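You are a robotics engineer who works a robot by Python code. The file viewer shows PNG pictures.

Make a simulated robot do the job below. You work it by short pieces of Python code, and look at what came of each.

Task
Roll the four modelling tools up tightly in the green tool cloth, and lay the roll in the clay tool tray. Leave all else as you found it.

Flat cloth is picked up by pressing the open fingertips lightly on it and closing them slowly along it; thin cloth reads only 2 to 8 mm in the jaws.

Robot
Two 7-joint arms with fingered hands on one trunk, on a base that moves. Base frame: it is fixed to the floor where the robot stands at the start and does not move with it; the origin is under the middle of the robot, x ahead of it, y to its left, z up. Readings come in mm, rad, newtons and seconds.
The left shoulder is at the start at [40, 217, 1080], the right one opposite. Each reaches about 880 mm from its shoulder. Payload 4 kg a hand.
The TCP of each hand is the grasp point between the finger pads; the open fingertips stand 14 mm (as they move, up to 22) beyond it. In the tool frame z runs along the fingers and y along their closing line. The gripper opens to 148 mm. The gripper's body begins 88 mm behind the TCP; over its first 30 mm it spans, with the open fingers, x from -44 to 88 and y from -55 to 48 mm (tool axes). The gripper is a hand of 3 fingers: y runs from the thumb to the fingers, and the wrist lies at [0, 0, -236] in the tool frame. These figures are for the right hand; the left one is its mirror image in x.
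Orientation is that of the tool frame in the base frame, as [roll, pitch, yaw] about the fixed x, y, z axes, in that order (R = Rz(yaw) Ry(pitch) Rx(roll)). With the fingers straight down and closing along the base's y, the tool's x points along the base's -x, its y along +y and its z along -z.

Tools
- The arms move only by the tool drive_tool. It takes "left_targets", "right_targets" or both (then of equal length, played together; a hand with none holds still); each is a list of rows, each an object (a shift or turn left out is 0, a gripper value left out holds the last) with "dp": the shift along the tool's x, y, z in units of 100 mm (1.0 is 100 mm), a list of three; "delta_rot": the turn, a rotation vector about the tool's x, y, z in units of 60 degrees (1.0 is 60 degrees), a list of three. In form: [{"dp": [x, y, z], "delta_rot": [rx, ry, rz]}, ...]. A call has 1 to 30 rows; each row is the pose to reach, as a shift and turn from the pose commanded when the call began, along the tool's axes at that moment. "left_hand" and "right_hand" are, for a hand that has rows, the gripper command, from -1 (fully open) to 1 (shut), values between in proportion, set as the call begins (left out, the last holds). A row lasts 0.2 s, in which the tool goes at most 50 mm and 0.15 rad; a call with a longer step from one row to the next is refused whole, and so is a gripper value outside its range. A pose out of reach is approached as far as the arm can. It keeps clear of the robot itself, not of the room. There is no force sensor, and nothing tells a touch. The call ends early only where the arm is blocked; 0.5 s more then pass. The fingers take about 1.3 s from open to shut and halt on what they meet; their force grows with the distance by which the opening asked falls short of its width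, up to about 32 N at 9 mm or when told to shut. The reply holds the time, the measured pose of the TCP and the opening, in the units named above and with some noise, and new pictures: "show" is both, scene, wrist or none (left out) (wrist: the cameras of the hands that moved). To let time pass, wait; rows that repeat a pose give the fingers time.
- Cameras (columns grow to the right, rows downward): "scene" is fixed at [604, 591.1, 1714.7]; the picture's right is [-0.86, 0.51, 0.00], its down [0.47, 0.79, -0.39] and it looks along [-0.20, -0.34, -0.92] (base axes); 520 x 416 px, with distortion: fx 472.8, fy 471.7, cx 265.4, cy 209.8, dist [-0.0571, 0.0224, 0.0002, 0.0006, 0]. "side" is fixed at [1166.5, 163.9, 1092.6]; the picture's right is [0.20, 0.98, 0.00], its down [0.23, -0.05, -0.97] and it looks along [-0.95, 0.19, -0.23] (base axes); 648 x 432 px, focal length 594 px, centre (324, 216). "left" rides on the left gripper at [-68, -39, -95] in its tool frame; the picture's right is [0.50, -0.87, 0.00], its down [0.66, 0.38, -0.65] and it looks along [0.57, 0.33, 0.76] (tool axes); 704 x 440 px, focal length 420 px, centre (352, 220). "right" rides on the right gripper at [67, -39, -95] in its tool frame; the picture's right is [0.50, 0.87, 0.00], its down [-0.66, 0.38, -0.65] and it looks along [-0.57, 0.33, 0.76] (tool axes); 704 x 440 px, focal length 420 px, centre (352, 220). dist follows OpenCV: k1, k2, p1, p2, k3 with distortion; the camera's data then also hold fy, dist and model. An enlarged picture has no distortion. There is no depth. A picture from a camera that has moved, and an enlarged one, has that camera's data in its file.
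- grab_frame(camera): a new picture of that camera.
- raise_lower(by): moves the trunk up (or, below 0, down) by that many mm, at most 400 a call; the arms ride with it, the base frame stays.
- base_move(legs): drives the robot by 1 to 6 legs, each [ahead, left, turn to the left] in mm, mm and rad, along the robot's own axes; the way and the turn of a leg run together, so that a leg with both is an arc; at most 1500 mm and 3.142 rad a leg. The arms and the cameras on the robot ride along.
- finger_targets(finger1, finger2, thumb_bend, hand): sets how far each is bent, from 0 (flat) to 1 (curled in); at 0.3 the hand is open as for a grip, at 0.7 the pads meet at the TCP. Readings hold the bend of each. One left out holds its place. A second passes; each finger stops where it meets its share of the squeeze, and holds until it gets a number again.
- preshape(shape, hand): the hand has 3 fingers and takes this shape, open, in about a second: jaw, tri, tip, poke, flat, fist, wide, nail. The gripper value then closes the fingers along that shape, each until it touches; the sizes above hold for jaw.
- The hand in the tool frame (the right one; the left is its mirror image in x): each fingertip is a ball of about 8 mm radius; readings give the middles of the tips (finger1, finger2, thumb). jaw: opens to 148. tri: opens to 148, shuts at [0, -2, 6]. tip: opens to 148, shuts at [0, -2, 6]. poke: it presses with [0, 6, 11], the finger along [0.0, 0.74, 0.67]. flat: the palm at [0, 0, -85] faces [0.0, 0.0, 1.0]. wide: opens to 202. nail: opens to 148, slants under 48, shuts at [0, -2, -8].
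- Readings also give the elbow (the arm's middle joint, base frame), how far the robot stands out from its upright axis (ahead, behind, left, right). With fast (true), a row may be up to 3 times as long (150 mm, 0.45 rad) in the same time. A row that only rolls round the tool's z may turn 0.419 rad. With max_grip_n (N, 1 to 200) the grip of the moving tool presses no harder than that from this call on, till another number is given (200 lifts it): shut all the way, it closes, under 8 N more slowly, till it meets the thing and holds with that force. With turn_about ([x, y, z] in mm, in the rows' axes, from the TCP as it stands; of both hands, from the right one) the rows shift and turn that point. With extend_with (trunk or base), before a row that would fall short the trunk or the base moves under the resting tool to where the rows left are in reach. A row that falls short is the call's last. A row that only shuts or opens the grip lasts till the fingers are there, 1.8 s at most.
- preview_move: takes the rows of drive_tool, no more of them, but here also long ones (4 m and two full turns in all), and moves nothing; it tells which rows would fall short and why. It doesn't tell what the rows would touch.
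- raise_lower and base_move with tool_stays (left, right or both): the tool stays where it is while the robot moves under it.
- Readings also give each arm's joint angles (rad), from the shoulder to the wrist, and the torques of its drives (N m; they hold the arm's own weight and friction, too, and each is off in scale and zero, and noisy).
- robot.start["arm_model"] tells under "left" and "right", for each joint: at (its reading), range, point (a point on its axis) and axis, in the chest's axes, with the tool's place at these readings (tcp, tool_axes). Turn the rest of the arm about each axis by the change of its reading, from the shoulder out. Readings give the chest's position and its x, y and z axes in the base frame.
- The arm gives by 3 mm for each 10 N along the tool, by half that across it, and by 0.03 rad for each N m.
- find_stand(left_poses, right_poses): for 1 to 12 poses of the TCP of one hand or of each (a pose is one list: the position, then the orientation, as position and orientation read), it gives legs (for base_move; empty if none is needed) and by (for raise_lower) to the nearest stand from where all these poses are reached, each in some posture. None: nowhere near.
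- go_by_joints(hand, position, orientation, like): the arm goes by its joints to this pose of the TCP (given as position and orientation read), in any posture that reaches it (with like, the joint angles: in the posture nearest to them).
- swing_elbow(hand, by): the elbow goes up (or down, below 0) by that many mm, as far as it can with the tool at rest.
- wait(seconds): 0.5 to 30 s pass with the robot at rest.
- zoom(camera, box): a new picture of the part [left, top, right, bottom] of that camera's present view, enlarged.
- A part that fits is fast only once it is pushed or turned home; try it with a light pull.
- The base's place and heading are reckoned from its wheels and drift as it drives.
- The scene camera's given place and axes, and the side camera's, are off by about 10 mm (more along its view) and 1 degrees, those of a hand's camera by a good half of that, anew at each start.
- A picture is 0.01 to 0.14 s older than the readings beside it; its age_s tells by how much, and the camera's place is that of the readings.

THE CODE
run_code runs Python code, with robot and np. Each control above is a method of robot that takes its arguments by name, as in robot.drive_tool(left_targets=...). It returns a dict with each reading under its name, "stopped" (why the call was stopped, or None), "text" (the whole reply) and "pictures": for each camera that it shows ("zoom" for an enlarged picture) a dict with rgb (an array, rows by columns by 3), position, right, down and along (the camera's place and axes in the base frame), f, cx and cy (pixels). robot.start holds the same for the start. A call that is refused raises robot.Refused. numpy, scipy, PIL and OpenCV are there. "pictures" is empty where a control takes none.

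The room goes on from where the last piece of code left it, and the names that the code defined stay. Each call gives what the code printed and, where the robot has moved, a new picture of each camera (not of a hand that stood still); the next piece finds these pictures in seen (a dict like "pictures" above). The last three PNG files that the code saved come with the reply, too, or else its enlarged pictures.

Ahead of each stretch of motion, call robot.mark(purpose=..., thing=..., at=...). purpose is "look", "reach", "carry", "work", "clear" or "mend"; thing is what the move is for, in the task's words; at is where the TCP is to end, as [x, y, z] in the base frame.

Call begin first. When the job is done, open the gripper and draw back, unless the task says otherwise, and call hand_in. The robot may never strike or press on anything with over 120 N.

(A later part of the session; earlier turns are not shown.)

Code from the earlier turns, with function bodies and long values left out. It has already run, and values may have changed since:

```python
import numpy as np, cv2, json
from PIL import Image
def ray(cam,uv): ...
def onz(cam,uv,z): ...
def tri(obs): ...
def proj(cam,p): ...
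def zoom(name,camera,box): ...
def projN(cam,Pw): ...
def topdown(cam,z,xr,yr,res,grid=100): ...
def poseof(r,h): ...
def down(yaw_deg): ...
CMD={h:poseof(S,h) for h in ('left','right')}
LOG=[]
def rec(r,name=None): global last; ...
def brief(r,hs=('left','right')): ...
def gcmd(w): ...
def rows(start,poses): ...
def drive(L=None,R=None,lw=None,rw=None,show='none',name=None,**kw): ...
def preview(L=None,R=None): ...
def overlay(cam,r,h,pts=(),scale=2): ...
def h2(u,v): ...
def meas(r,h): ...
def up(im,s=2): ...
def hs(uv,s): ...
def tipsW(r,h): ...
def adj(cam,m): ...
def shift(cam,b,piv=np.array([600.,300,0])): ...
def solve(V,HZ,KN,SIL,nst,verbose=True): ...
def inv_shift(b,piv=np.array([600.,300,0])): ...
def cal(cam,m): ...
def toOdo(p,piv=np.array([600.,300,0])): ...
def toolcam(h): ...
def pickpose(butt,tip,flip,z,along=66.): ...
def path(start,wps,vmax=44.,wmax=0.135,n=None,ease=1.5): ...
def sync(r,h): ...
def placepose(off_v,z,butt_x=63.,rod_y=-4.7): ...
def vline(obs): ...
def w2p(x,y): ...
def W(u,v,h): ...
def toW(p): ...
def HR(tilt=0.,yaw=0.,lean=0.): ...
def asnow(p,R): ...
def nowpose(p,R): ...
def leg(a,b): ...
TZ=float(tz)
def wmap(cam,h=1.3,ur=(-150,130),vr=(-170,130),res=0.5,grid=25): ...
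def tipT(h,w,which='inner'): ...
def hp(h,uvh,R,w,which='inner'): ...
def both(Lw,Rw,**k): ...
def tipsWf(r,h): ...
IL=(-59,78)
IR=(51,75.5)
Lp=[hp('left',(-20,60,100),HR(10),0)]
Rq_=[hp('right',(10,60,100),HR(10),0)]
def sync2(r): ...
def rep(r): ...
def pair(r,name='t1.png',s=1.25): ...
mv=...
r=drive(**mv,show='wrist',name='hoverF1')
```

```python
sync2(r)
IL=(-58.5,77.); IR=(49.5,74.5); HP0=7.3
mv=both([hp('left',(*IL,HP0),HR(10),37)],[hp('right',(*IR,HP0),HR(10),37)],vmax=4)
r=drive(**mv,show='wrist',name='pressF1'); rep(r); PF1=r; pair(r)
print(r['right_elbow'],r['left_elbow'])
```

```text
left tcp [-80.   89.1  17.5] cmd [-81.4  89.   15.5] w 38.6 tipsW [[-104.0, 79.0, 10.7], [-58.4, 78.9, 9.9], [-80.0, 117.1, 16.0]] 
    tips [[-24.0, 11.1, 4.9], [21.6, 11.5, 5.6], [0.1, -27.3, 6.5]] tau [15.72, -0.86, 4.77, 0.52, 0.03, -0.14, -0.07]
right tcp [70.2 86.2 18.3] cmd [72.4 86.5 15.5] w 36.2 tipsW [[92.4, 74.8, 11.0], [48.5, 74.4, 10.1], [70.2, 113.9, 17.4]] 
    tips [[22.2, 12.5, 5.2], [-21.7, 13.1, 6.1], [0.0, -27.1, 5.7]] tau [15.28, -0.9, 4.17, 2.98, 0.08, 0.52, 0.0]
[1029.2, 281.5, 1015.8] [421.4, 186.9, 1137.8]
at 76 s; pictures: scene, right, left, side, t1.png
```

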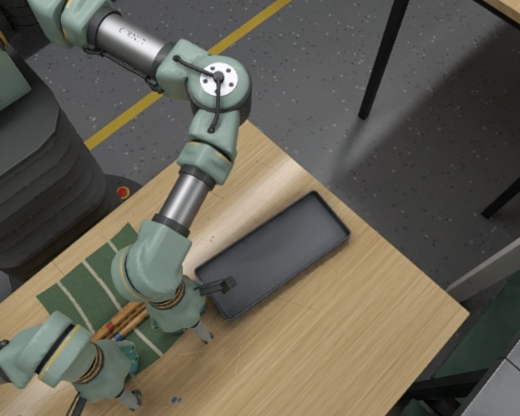

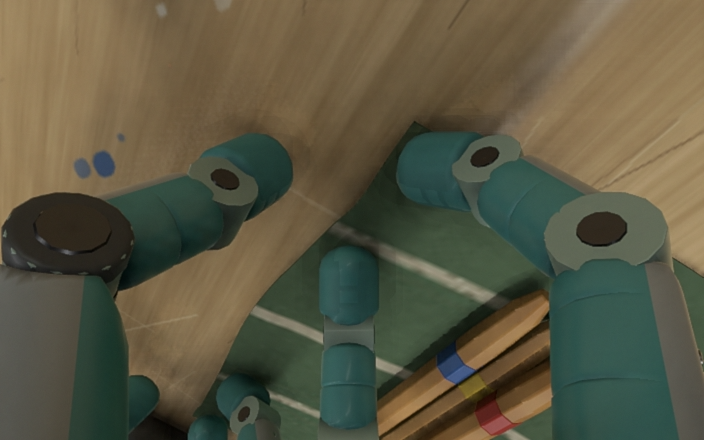

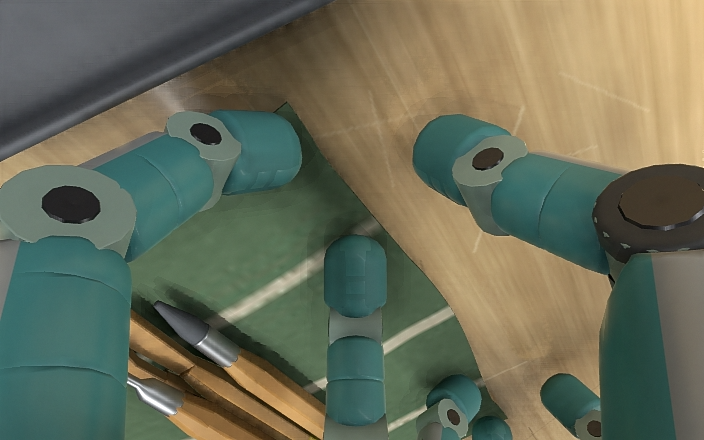

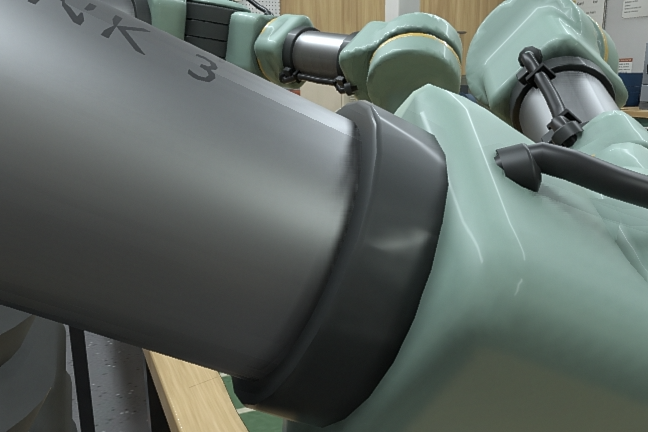

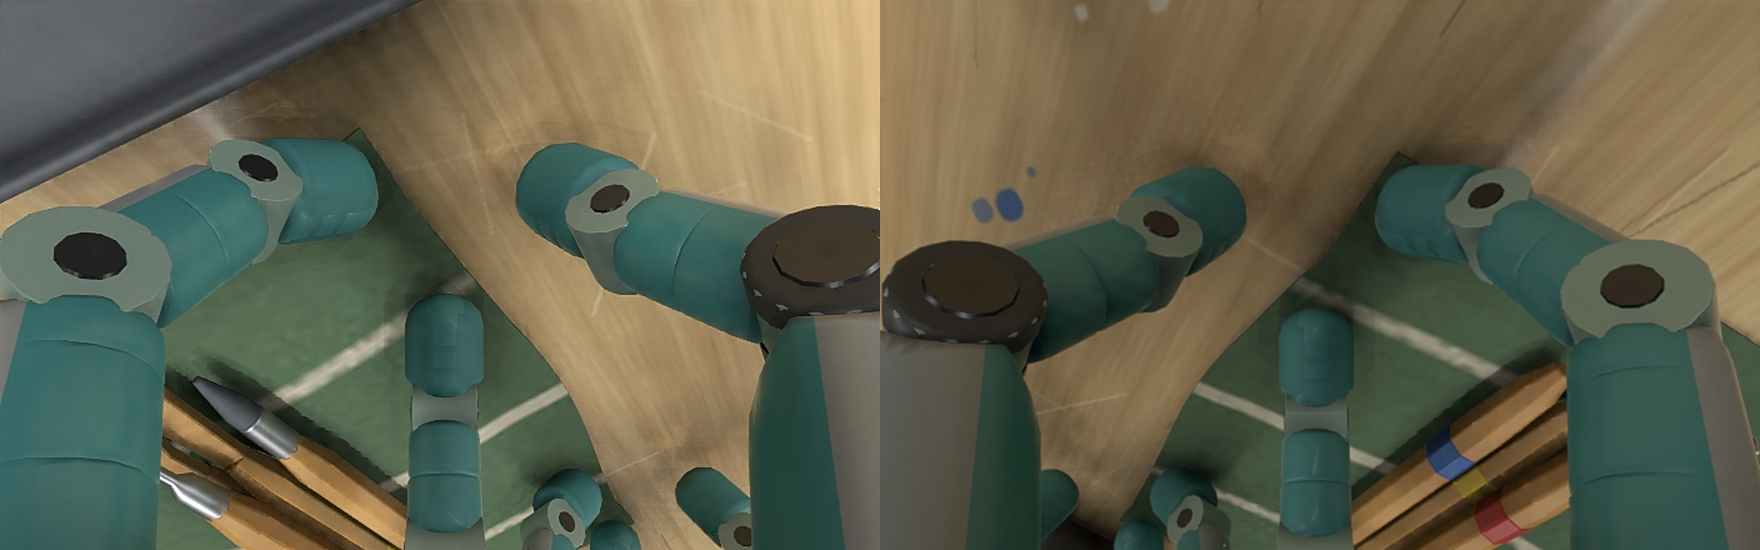

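```python
def closestep(w,IL,IR,RL,RR,hgt,n=2,which='inner',show='wrist',**k):
    a=hp('left',(*IL,hgt),RL,w,which); b=hp('right',(*IR,hgt),RR,w,which)
    return drive(L=[a]*n,R=[b]*n,lw=w,rw=w,show=show,name=f'close{w}',**k)
robot.mark(purpose='work',thing='green tool cloth',at=hp('left',(*IL,HP0),HR(10),0)[0].tolist())
r=closestep(28,IL,IR,HR(10),HR(10),HP0,n=1,max_grip_n=15); rep(r); pair(r,'t1.png')
r=closestep(19,IL,IR,HR(10),HR(10),HP0,n=1); rep(r); pair(r,'t2.png')
```

```text
left tcp [-76.   87.6  16.3] cmd [-77.6  86.8  15.1] w 28.8 tipsW [[-93.1, 79.8, 10.5], [-60.6, 78.6, 9.1], [-76.1, 109.9, 15.9]] 
    tips [[-17.2, 8.6, 4.3], [15.3, 10.2, 5.5], [-0.1, -21.9, 4.4]] tau [16.61, 0.06, 4.63, 0.7, -0.18, -0.05, 0.02]
right tcp [66.3 84.6 15.4] cmd [68.6 84.3 15.1] w 25.2 tipsW [[71.9, 79.8, 16.2], [60.6, 82.4, 17.6], [66.5, 94.6, 16.8]] 
    tips [[5.6, 4.6, -1.6], [-5.7, 1.8, -2.5], [0.2, -10.1, 0.3]] tau [19.32, -0.07, 5.01, 4.01, 0.01, -0.11, 0.04]
left tcp [-71.8  83.7  14.4] cmd [-73.7  84.6  14.7] w 21.7 tipsW [[-80.1, 80.6, 13.1], [-62.8, 79.9, 12.4], [-72.0, 95.0, 14.5]] 
    tips [[-8.3, 3.3, 0.8], [8.9, 4.2, 1.3], [-0.2, -11.1, 2.0]] tau [18.74, 0.21, 5.76, 0.95, -0.32, 0.03, 0.03]
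right tcp [62.3 82.8 13.8] cmd [64.7 82.1 14.7] w 18.9 tipsW [[68.0, 79.8, 13.1], [56.9, 81.2, 13.2], [61.9, 93.1, 13.6]] 
    tips [[5.7, 3.1, 0.1], [-5.4, 1.7, 0.3], [-0.4, -10.1, 1.9]] tau [18.77, -0.32, 4.81, 3.67, -0.02, -0.08, 0.05]
at 79 s; pictures: scene, right, left, side, t1.png, t2.png
```

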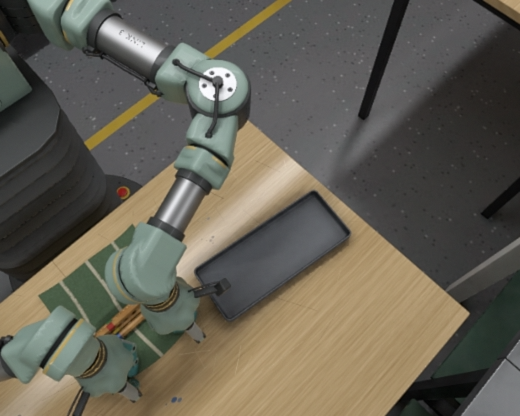

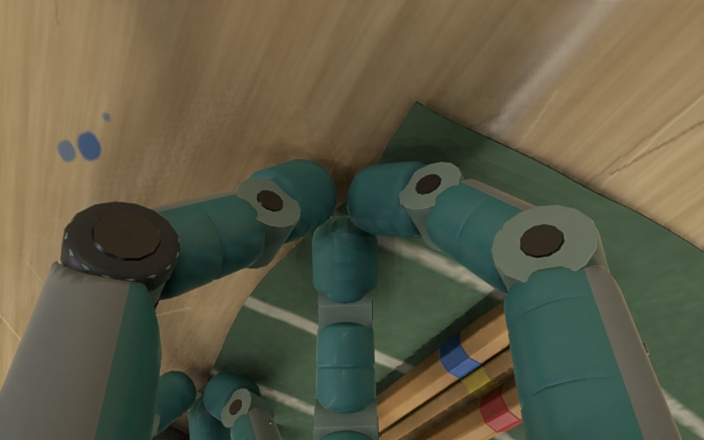

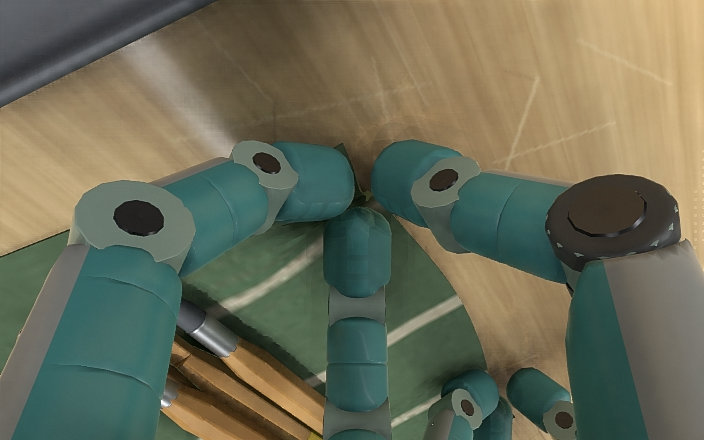

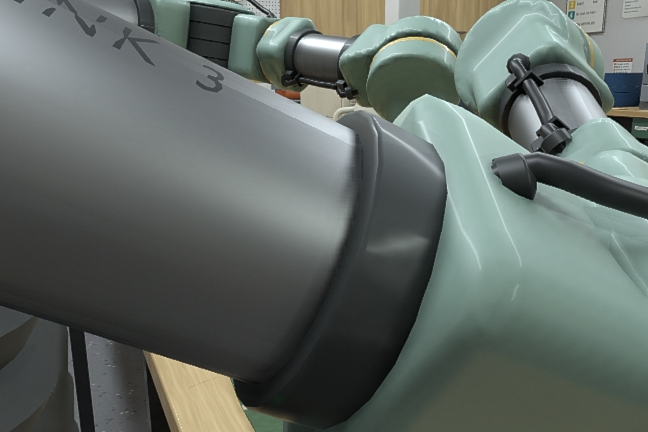

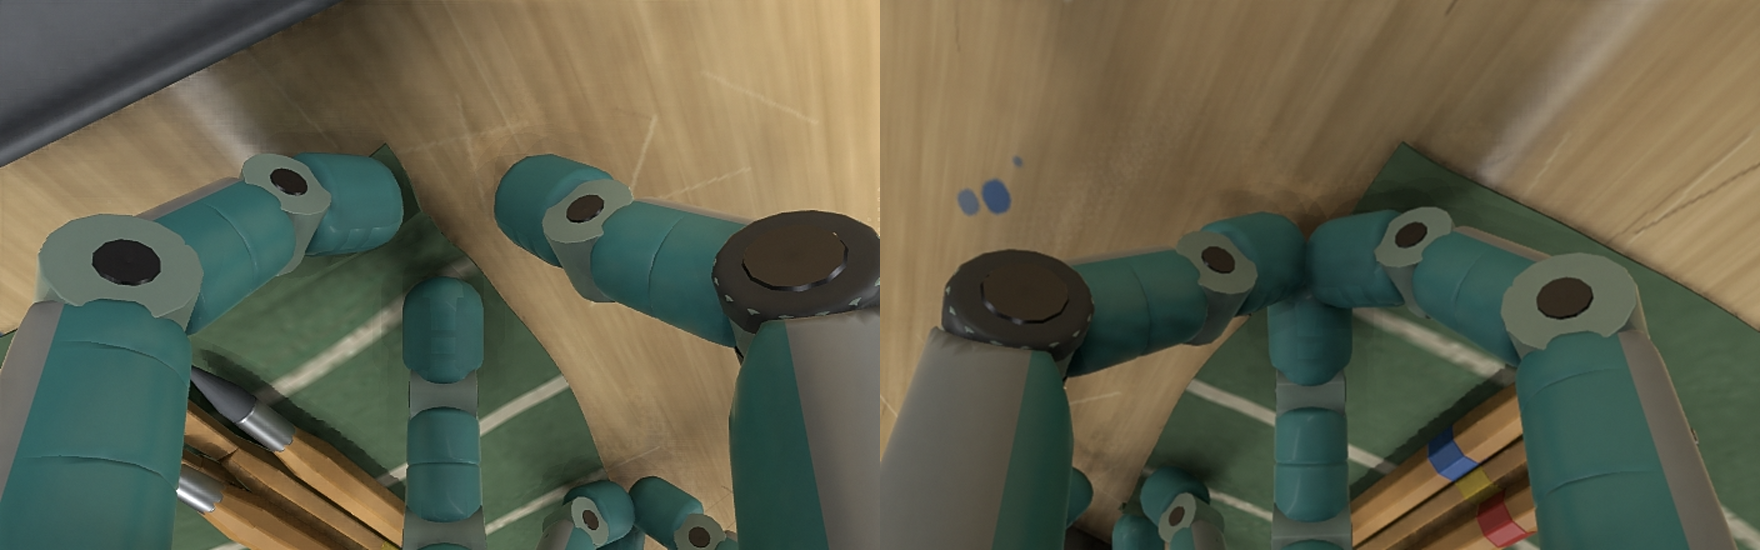

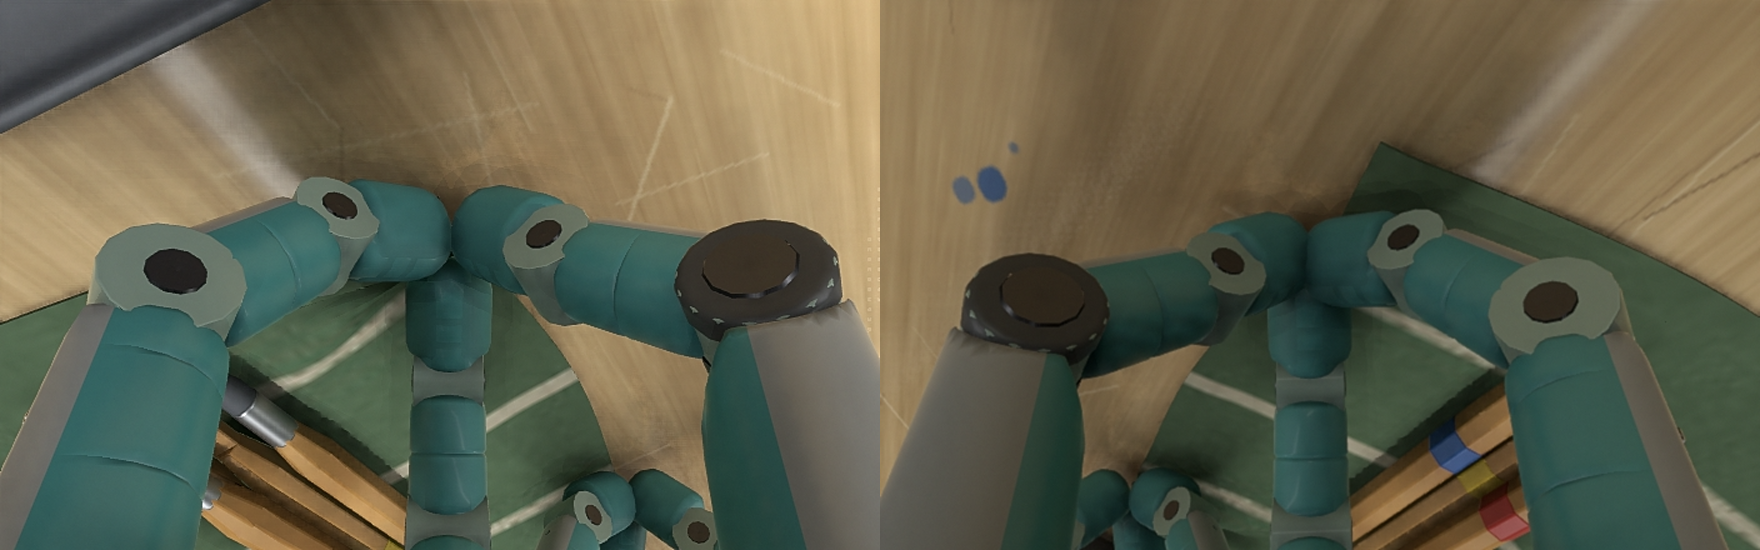

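```python
zoom('zl','left',[230,100,490,270]); zoom('zr','right',[230,80,530,280])
a=robot.grab_frame(camera='left')['pictures']['left']; b=robot.grab_frame(camera='right')['pictures']['right']
Image.fromarray(np.hstack([wmap(cal(c_,h),ur=(-150,130),vr=(-30,130),res=0.35) for c_,h in ((a,'left'),(b,'right'))])).save('t2.png')
```

```text
at 80 s; pictures: zl.png, zr.png, t2.png
```

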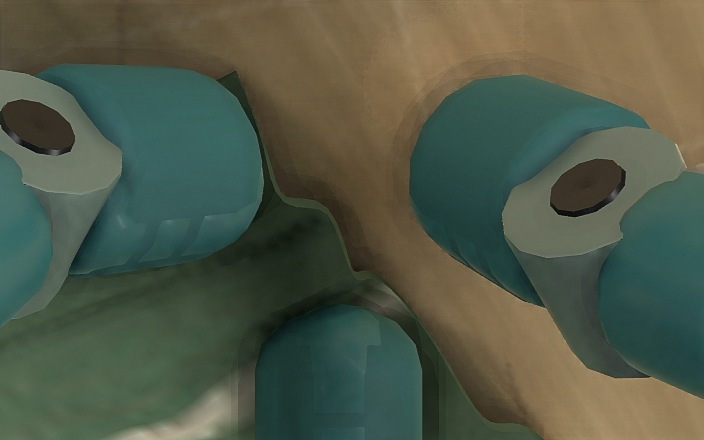

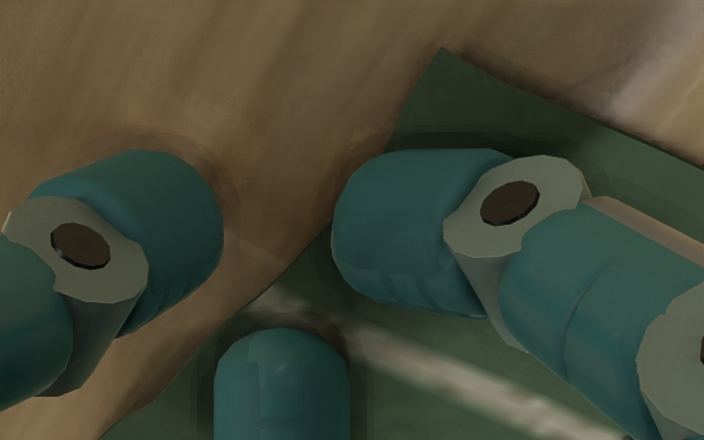

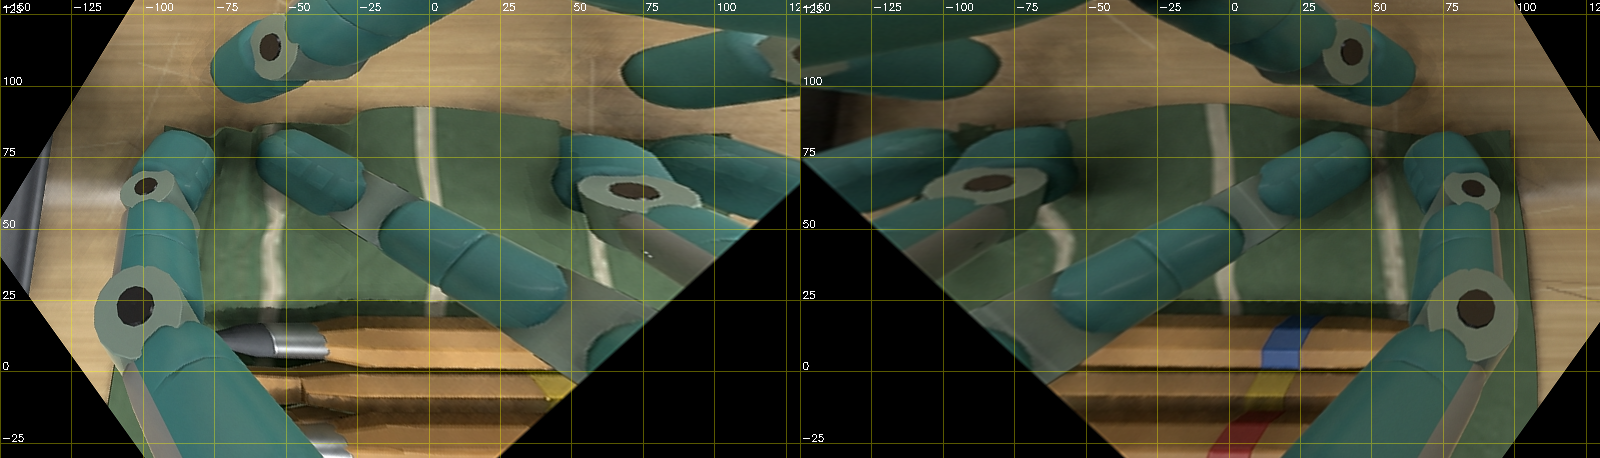

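```python
for n_,x in LOG[-6:]:
    if 'left_bend' in x: print(n_,x['left_bend'],x['right_bend'],x['left_grip_width'],x['right_grip_width'])
robot.mark(purpose='mend',thing='green tool cloth',at=hp('right',(46,74,9),HR(10),38)[0].tolist())
La=[hp('left',(-58.5,77,8.0),HR(10),w) for w in (10,3,0,0)]
Ra=[hp('right',(49.5,74.5,15),HR(10),19),hp('right',(48,74,16),HR(10),30),hp('right',(46,74,15),HR(10),38),hp('right',(46,74,13),HR(10),38)]
r=drive(L=La,R=Ra,lw=0,max_grip_n=4,show='wrist',name='closeL0'); rep(r); pair(r,'t1.png'); print(r['left_bend'],r['right_bend'])
zoom('zl','left',[230,100,490,270])
```

```text
ready [0.6, 0.6, 0.59] [0.6, 0.6, 0.6] 37.7 35.7
base2 [0.6, 0.6, 0.59] [0.6, 0.6, 0.6] 37.7 35.7
hoverF1 [0.6, 0.6, 0.59] [0.6, 0.6, 0.6] 37.7 35.7
pressF1 [0.6, 0.61, 0.59] [0.61, 0.61, 0.6] 38.6 36.2
close28 [0.64, 0.65, 0.62] [0.73, 0.73, 0.65] 28.8 25.2
close19 [0.71, 0.71, 0.65] [0.72, 0.72, 0.66] 21.7 18.9
left tcp [-63.9  80.3  18.1] cmd [-65.4  79.9  14.6] w 0.0 tipsW [[-71.4, 78.5, 10.0], [-57.8, 78.9, 9.3], [-63.6, 86.9, 11.3]] 
    tips [[-7.5, 3.3, 7.7], [6.1, 3.1, 8.4], [0.4, -5.2, 7.9]] tau [15.59, -1.03, 4.17, 0.65, 0.14, -0.03, -0.06]
right tcp [65.7 86.  21.7] cmd [69.4 86.3 21.3] w 19.4 tipsW [[81.9, 78.5, 14.0], [50.6, 78.0, 14.1], [65.4, 105.2, 18.9]] 
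    tips [[16.2, 8.7, 6.2], [-15.1, 9.2, 6.3], [-0.3, -18.4, 6.1]] tau [18.65, -1.15, 5.32, 3.06, -0.14, 0.04, -0.02]
[0.69, 0.69, 0.7] [0.65, 0.65, 0.64]
at 82 s; pictures: scene, right, left, side, t1.png, zl.png
```

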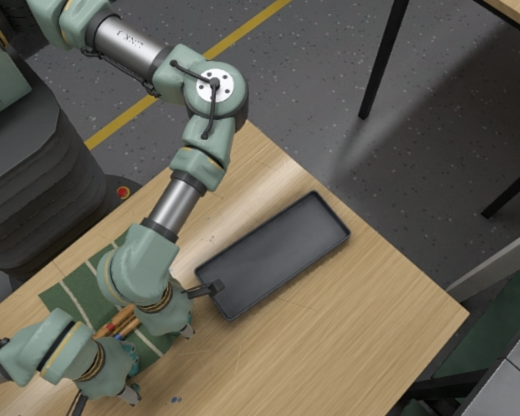

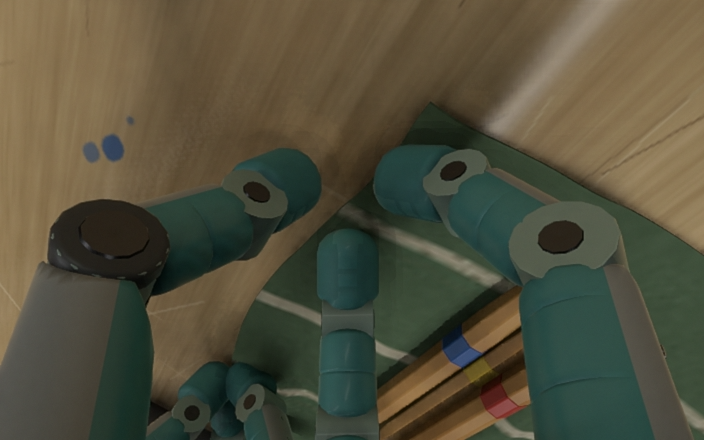

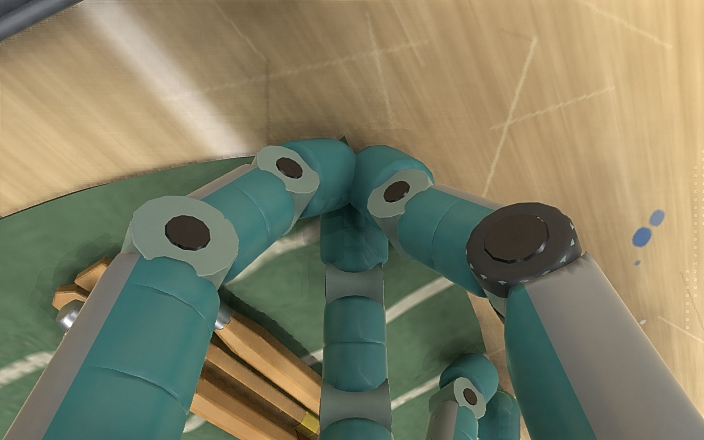

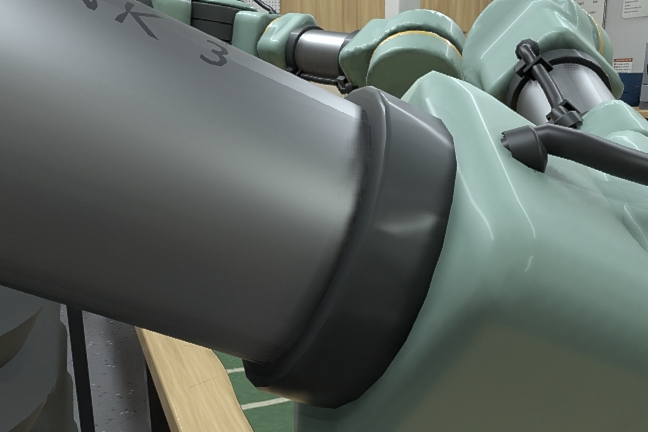

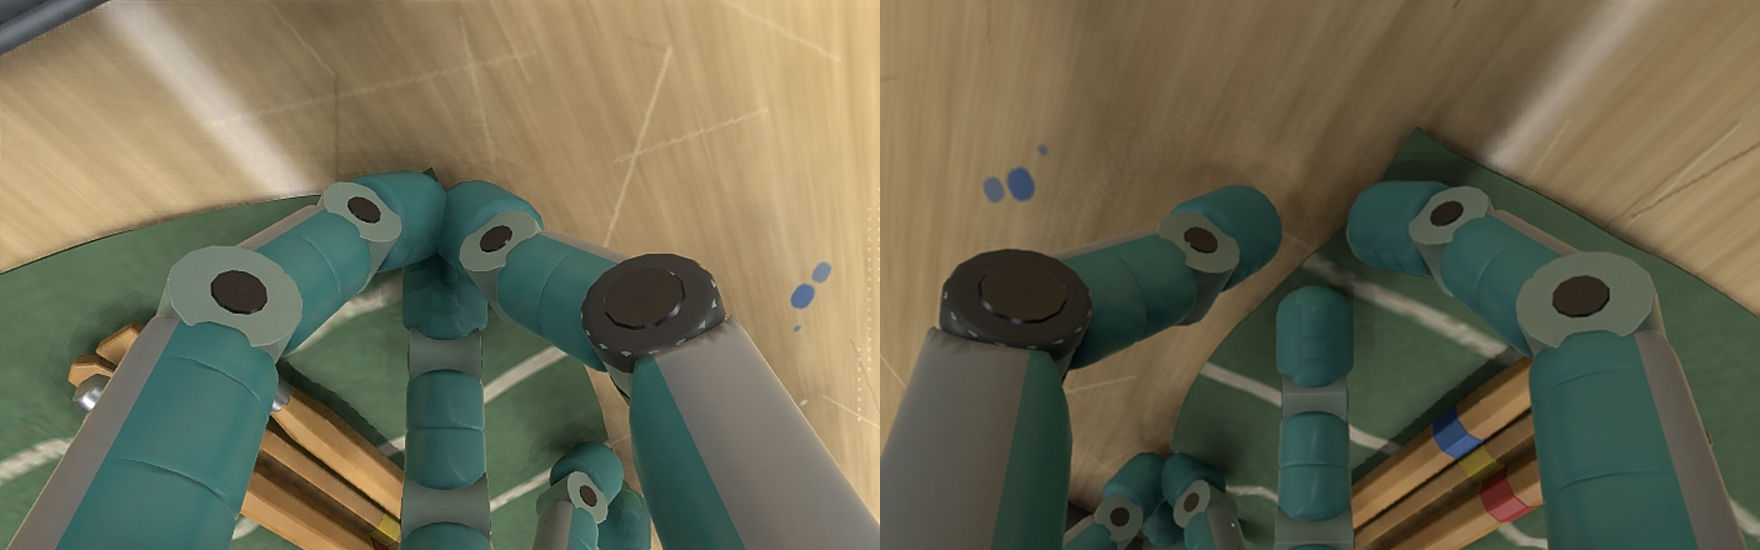

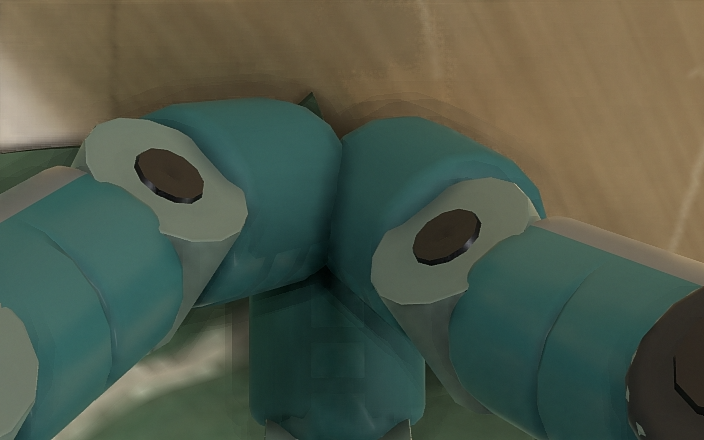

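```python
CL0=r
cr_=cal(r['pictures']['right'],'right'); print('corner C',toW(onz(cr_,(430,102),TZ+1.5)))
sync(r,'right')
IR=(46.5,73.5)
Ra=[hp('right',(*IR,14),HR(10),38),hp('right',(*IR,13),HR(10),38),hp('right',(*IR,10.5),HR(10),38),hp('right',(*IR,8.6),HR(10),38)]
r=drive(R=Ra,rw=38,max_grip_n=4,show='wrist',name='pressR2'); print(toW(meas(r,'right')[0]),toW(CMD['right'][0]),tipsWf(r,'right'),r['right_fingertips'],r['right_joint torques'])
Image.fromarray(up(r['pictures']['right']['rgb'])).save('t1.png')
zoom('zr','right',[150,300,374,440])
```

```text
corner C [101.4  83.6   1.5]
[71.  87.  19.1] [69.9 85.8 16.9] [[ 94.3  74.6  11.7]
 [ 48.   75.3  10.6]
 [ 70.9 114.6  17.7]] [[23.2, 13.4, 5.3], [-23.1, 13.0, 6.2], [-0.2, -27.0, 6.1]] [16.99, -0.76, 4.71, 2.53, -0.21, 0.12, -0.05]
at 85 s; pictures: scene, right, side, t1.png, zr.png
```

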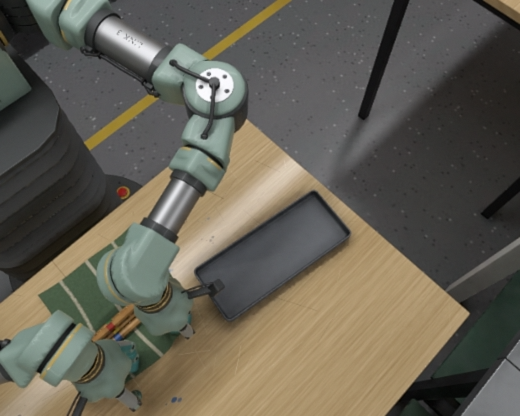

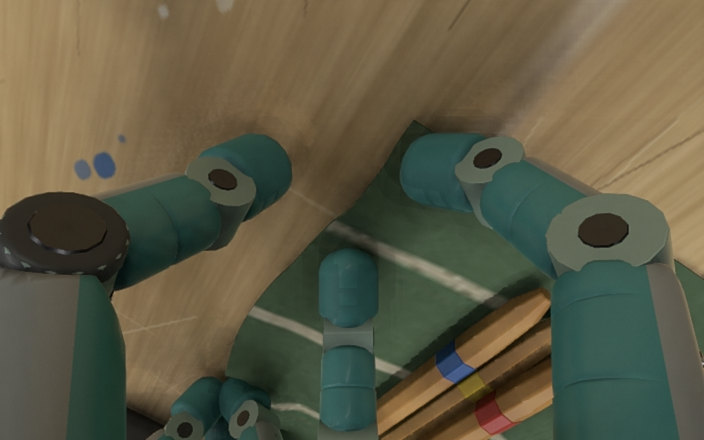

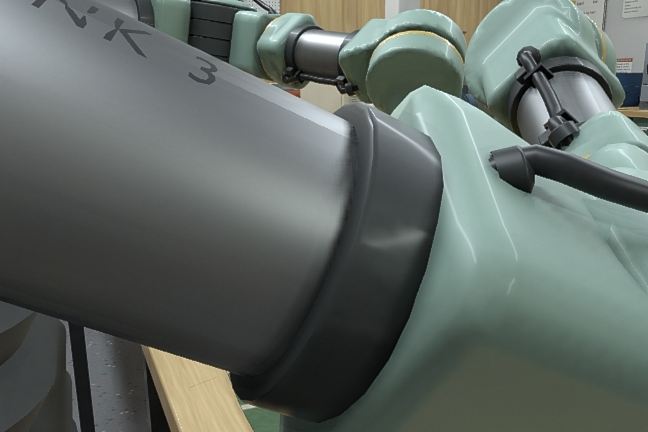

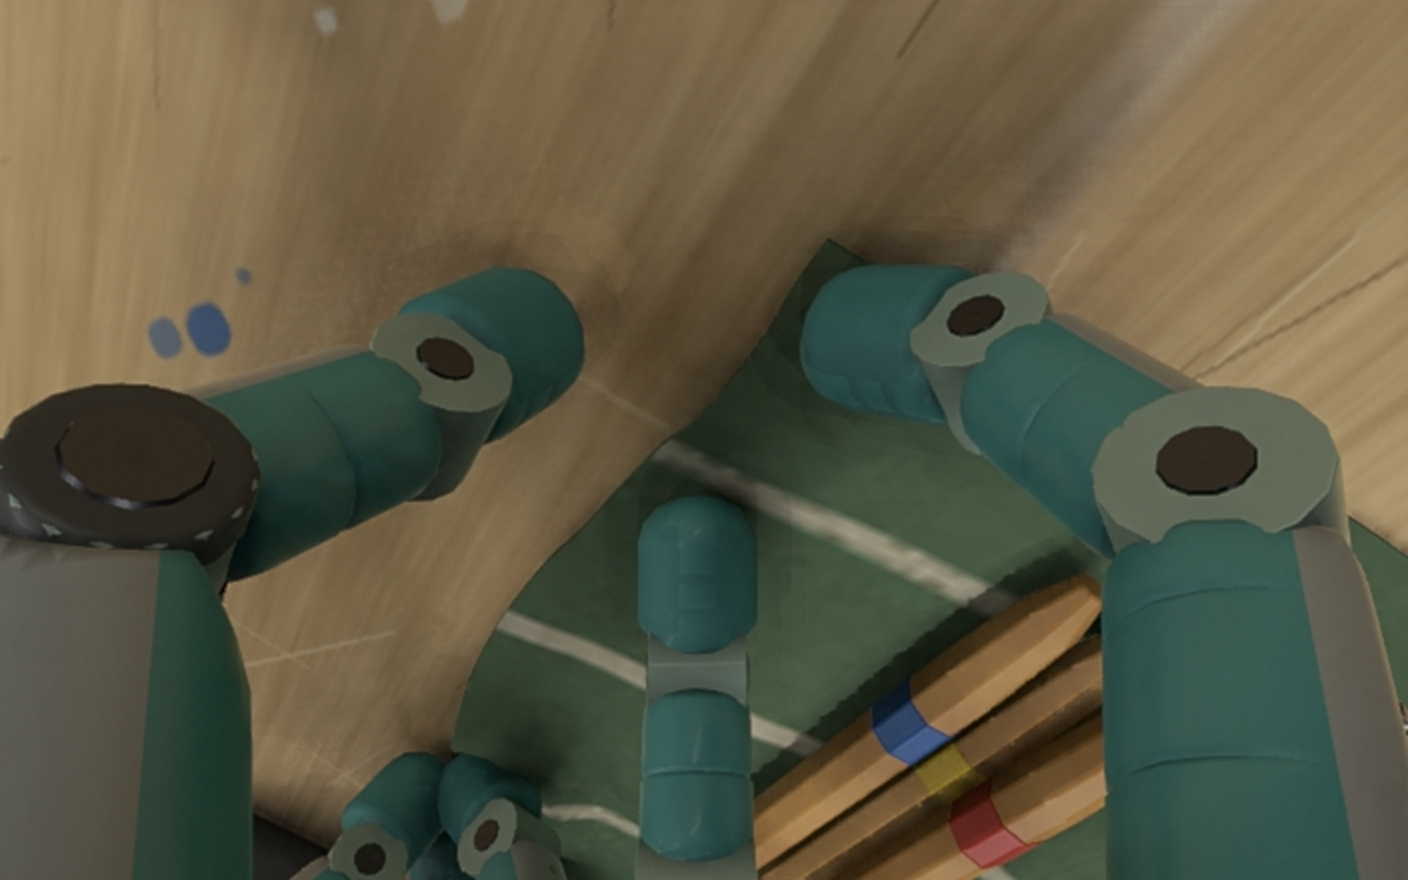

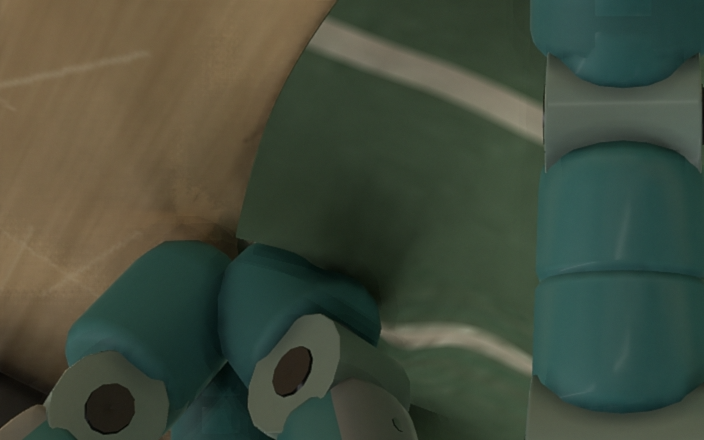

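```python
robot.mark(purpose='work',thing='green tool cloth',at=hp('right',(*IR,8),HR(10),0)[0].tolist())
Ra=[hp('right',(IR[0]+k,IR[1],7.8),HR(10),w) for w,k in ((24,0),(12,1),(2,2),(0,2),(0,2),(0,2))]
r=drive(R=Ra,rw=0,max_grip_n=4,show='wrist',name='closeR0'); print(toW(meas(r,'right')[0]),toW(CMD['right'][0]),r['right_grip_width'],tipsWf(r,'right'),r['right_fingertips'],r['right_joint torques'])
Image.fromarray(up(r['pictures']['right']['rgb'])).save('t1.png')
zoom('zl','left',[380,280,636,440])
```

```text
[57.2 78.8 17.1] [55.4 76.4 14.4] 0.9 [[67.3 76.6  9.8]
 [45.4 72.6 10.1]
 [57.1 86.9 11.1]] [[10.1, 3.5, 6.9], [-11.8, 7.4, 5.7], [-0.1, -6.9, 7.3]] [15.42, -0.85, 3.94, 2.58, 0.1, 0.26, -0.01]
at 88 s; pictures: scene, right, side, t1.png, zl.png
```

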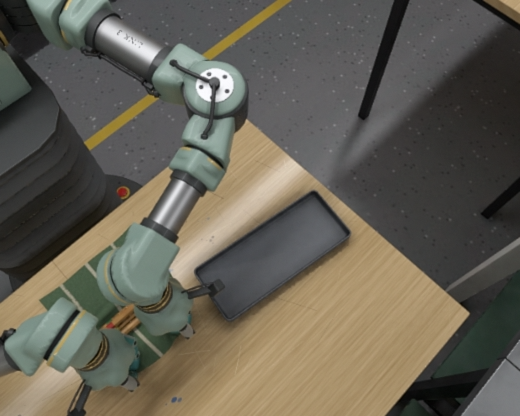

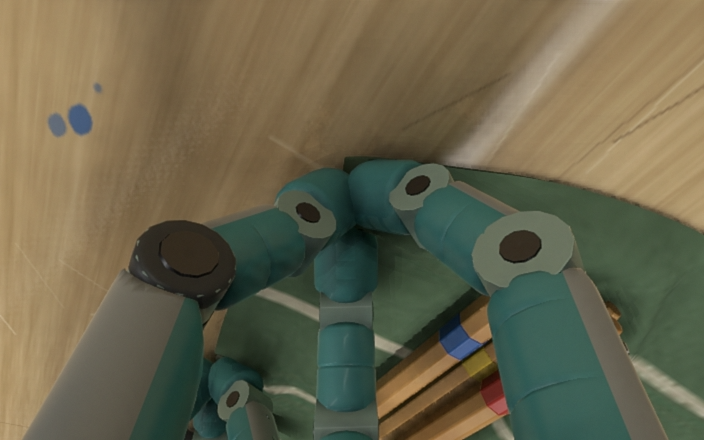

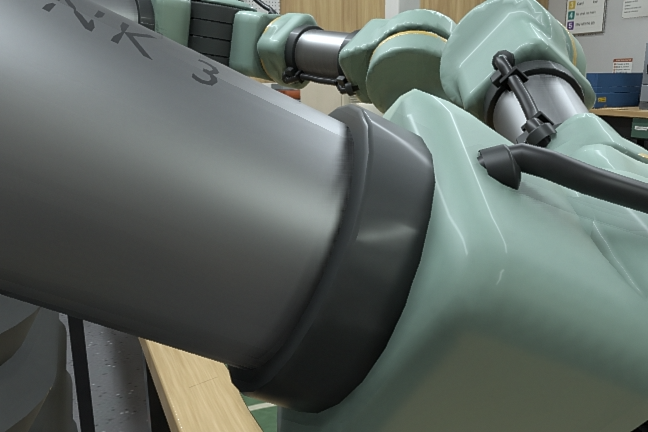

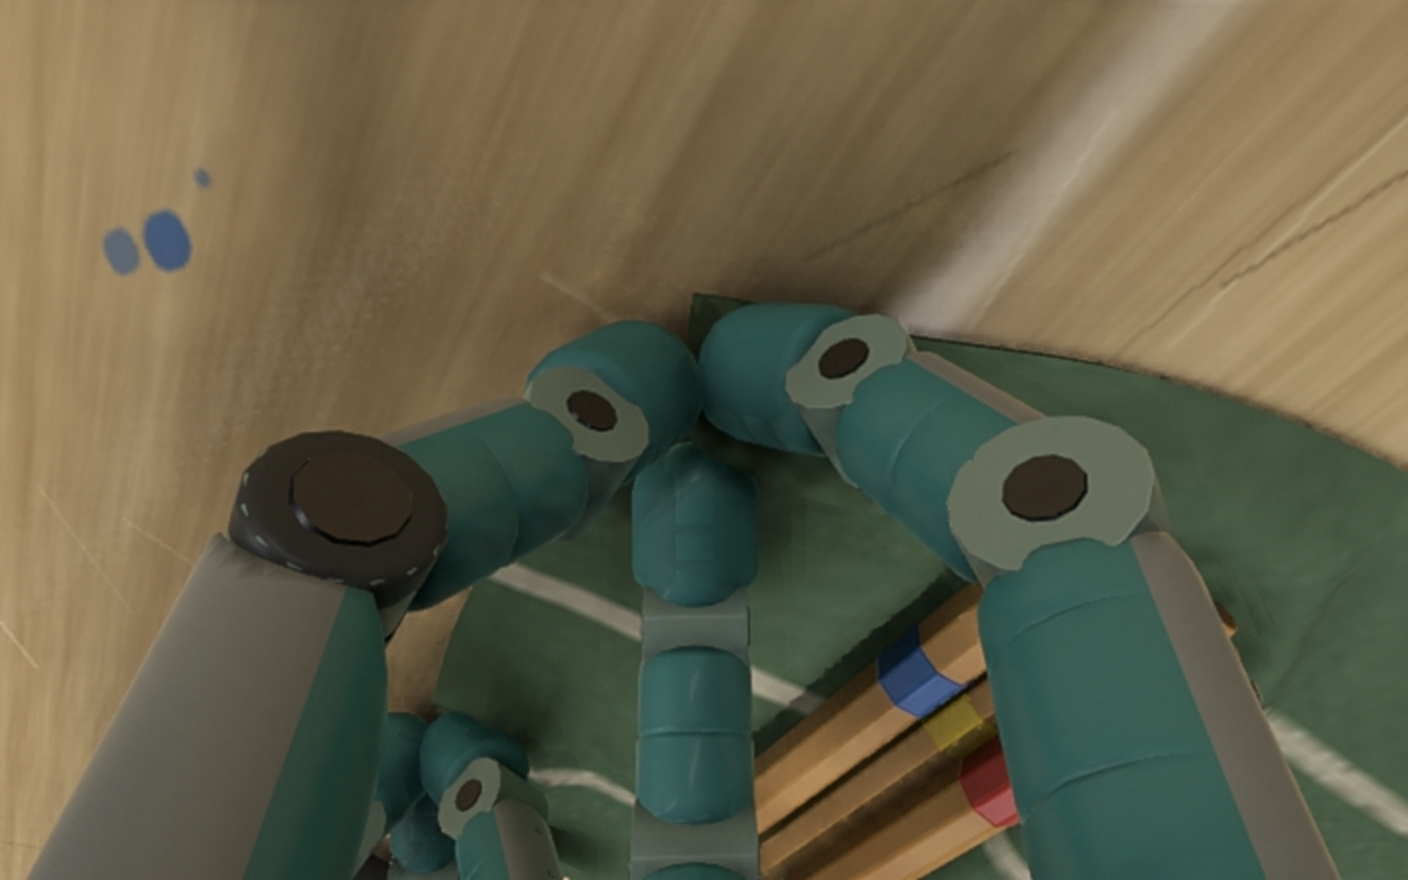

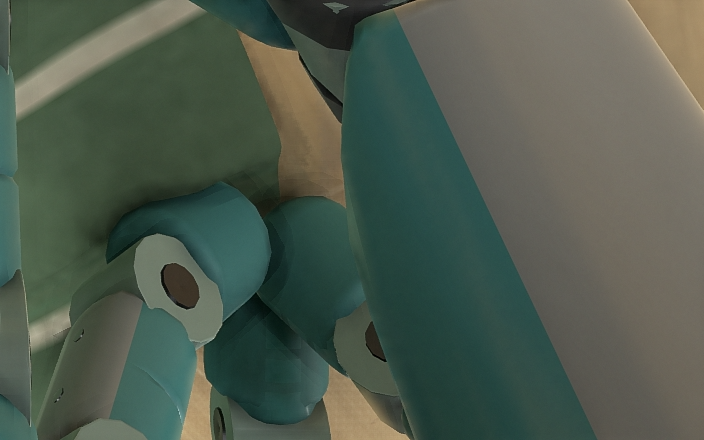

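```python
CR0=r
pl,Rl=CMD['left']; pr_,Rr2=CMD['right']
r=drive(L=[(pl+[0,0,1.5],Rl),(pl+[0,0,3],Rl)],R=[(pr_+[0,0,1.5],Rr2),(pr_+[0,0,2.8],Rr2)],lw=0,rw=0,max_grip_n=12,show='wrist',name='ease'); rep(r); pair(r,'t1.png')
zoom('zl','left',[230,100,490,270]); zoom('zr','right',[220,120,480,290])
```

```text
left tcp [-62.2  80.1  19.8] cmd [-65.4  79.9  17.6] w 0.0 tipsW [[-68.6, 78.2, 11.2], [-57.3, 76.0, 11.5], [-61.3, 85.8, 13.0]] 
    tips [[-6.4, 3.4, 8.2], [4.9, 5.5, 7.5], [0.9, -4.4, 7.8]] tau [17.3, 0.03, 5.34, 0.79, -0.16, -0.03, -0.04]
right tcp [56.6 77.9 17.4] cmd [55.4 76.4 17.2] w 0.2 tipsW [[63.3, 74.9, 11.9], [47.4, 72.8, 11.5], [56.8, 81.8, 12.6]] 
    tips [[6.7, 3.9, 4.9], [-9.2, 6.0, 4.9], [0.2, -3.0, 5.4]] tau [18.7, -0.28, 5.41, 3.67, -0.06, 0.08, 0.04]
at 90 s; pictures: scene, side, t1.png, zl.png, zr.png
```

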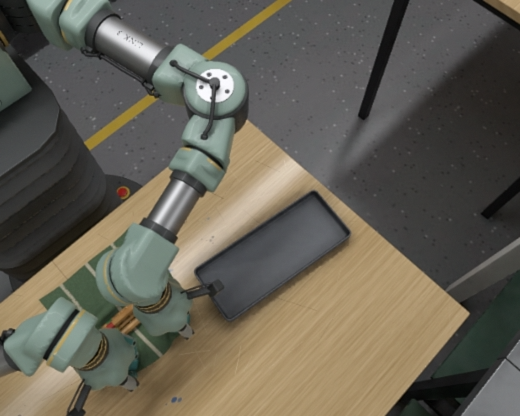

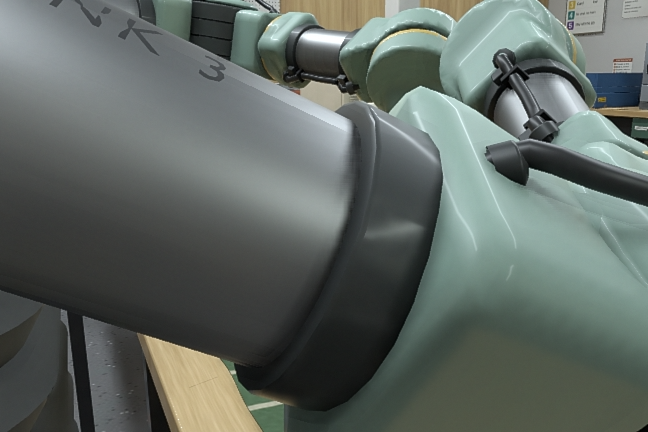

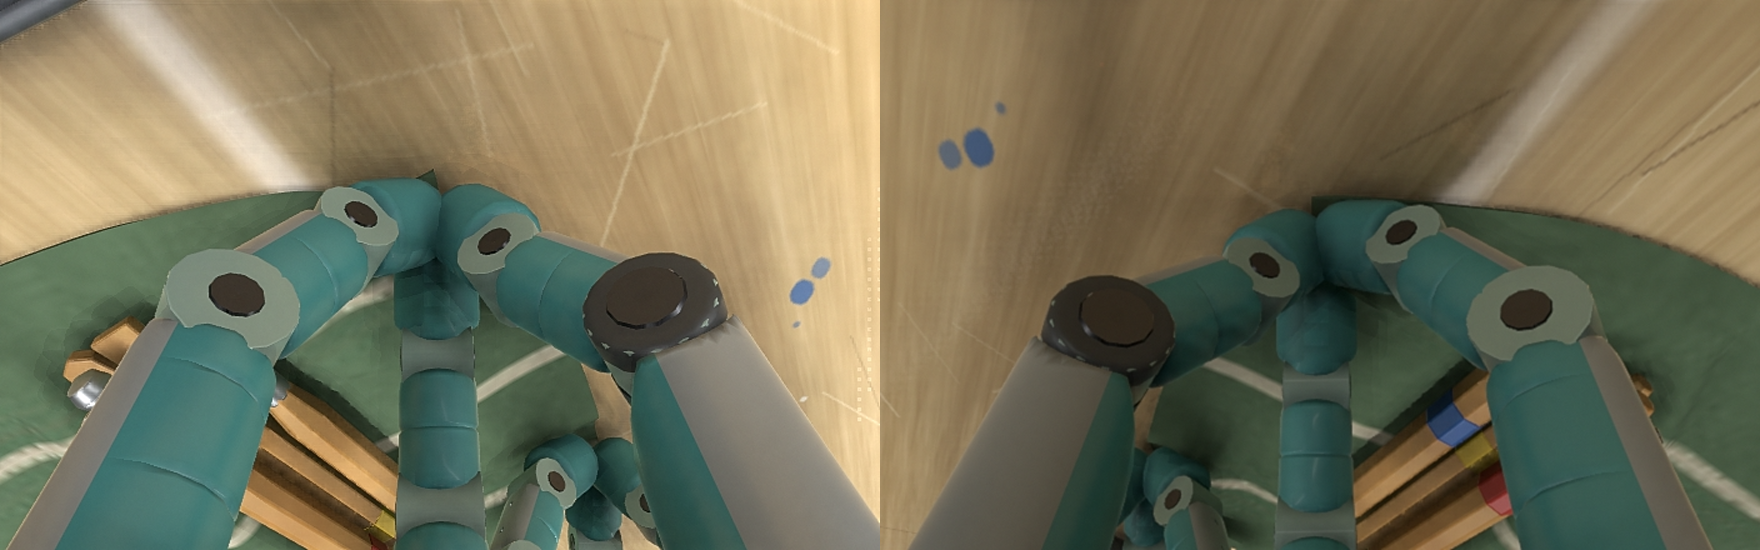

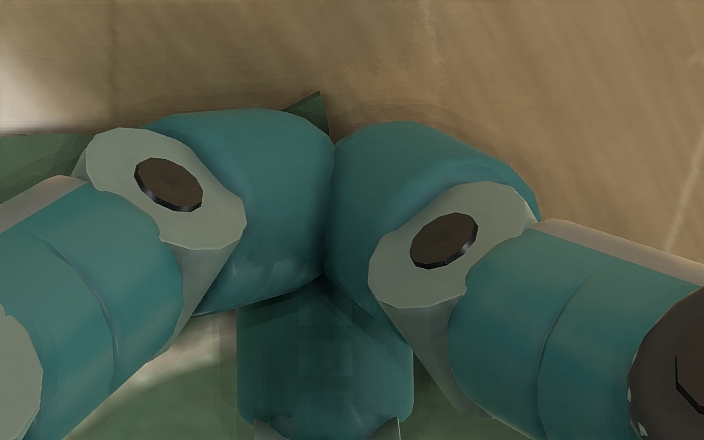

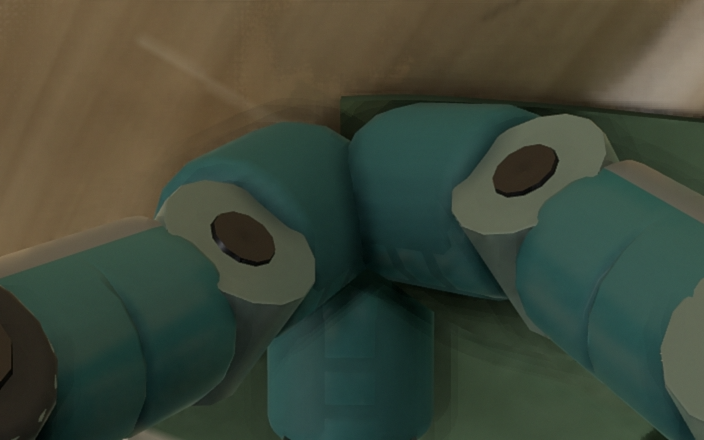

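```python
sync2(r)
UL,UR=-62.5,56.
def fold(pts,vmax=10,UL=UL,UR=UR):
    return both([hp('left',(UL,v+1,h),HR(t),0,'pair') for v,h,t in pts],[hp('right',(UR,v-1,h),HR(t),0,'pair') for v,h,t in pts],vmax=vmax)
robot.mark(purpose='work',thing='green tool cloth',at=W(-62,-30,22).tolist())
r=drive(**fold([(73,20,10),(65,34,12)],vmax=8),show='wrist',name='lift1'); rep(r); pair(r,'t1.png')
```

```text
left tcp [-63.4  68.2  38.6] cmd [-62.5  68.7  40.7] w 0.0 tipsW [[-70.4, 67.2, 29.6], [-56.0, 65.6, 31.6], [-63.7, 76.6, 33.2]] 
    tips [[-7.0, 2.8, 8.6], [7.4, 3.9, 6.4], [-0.4, -7.1, 7.0]] tau [18.68, -0.08, 5.69, 0.7, -0.24, 0.0, 0.0]
right tcp [55.1 65.1 40.6] cmd [56.  66.7 40.7] w 0.2 tipsW [[61.8, 62.3, 35.0], [45.9, 60.2, 34.6], [55.3, 69.2, 36.0]] 
    tips [[6.7, 3.9, 4.9], [-9.2, 6.0, 4.9], [0.2, -3.0, 5.4]] tau [18.99, -0.03, 5.35, 3.44, 0.02, -0.09, 0.09]
at 92 s; pictures: scene, right, left, side, t1.png
```

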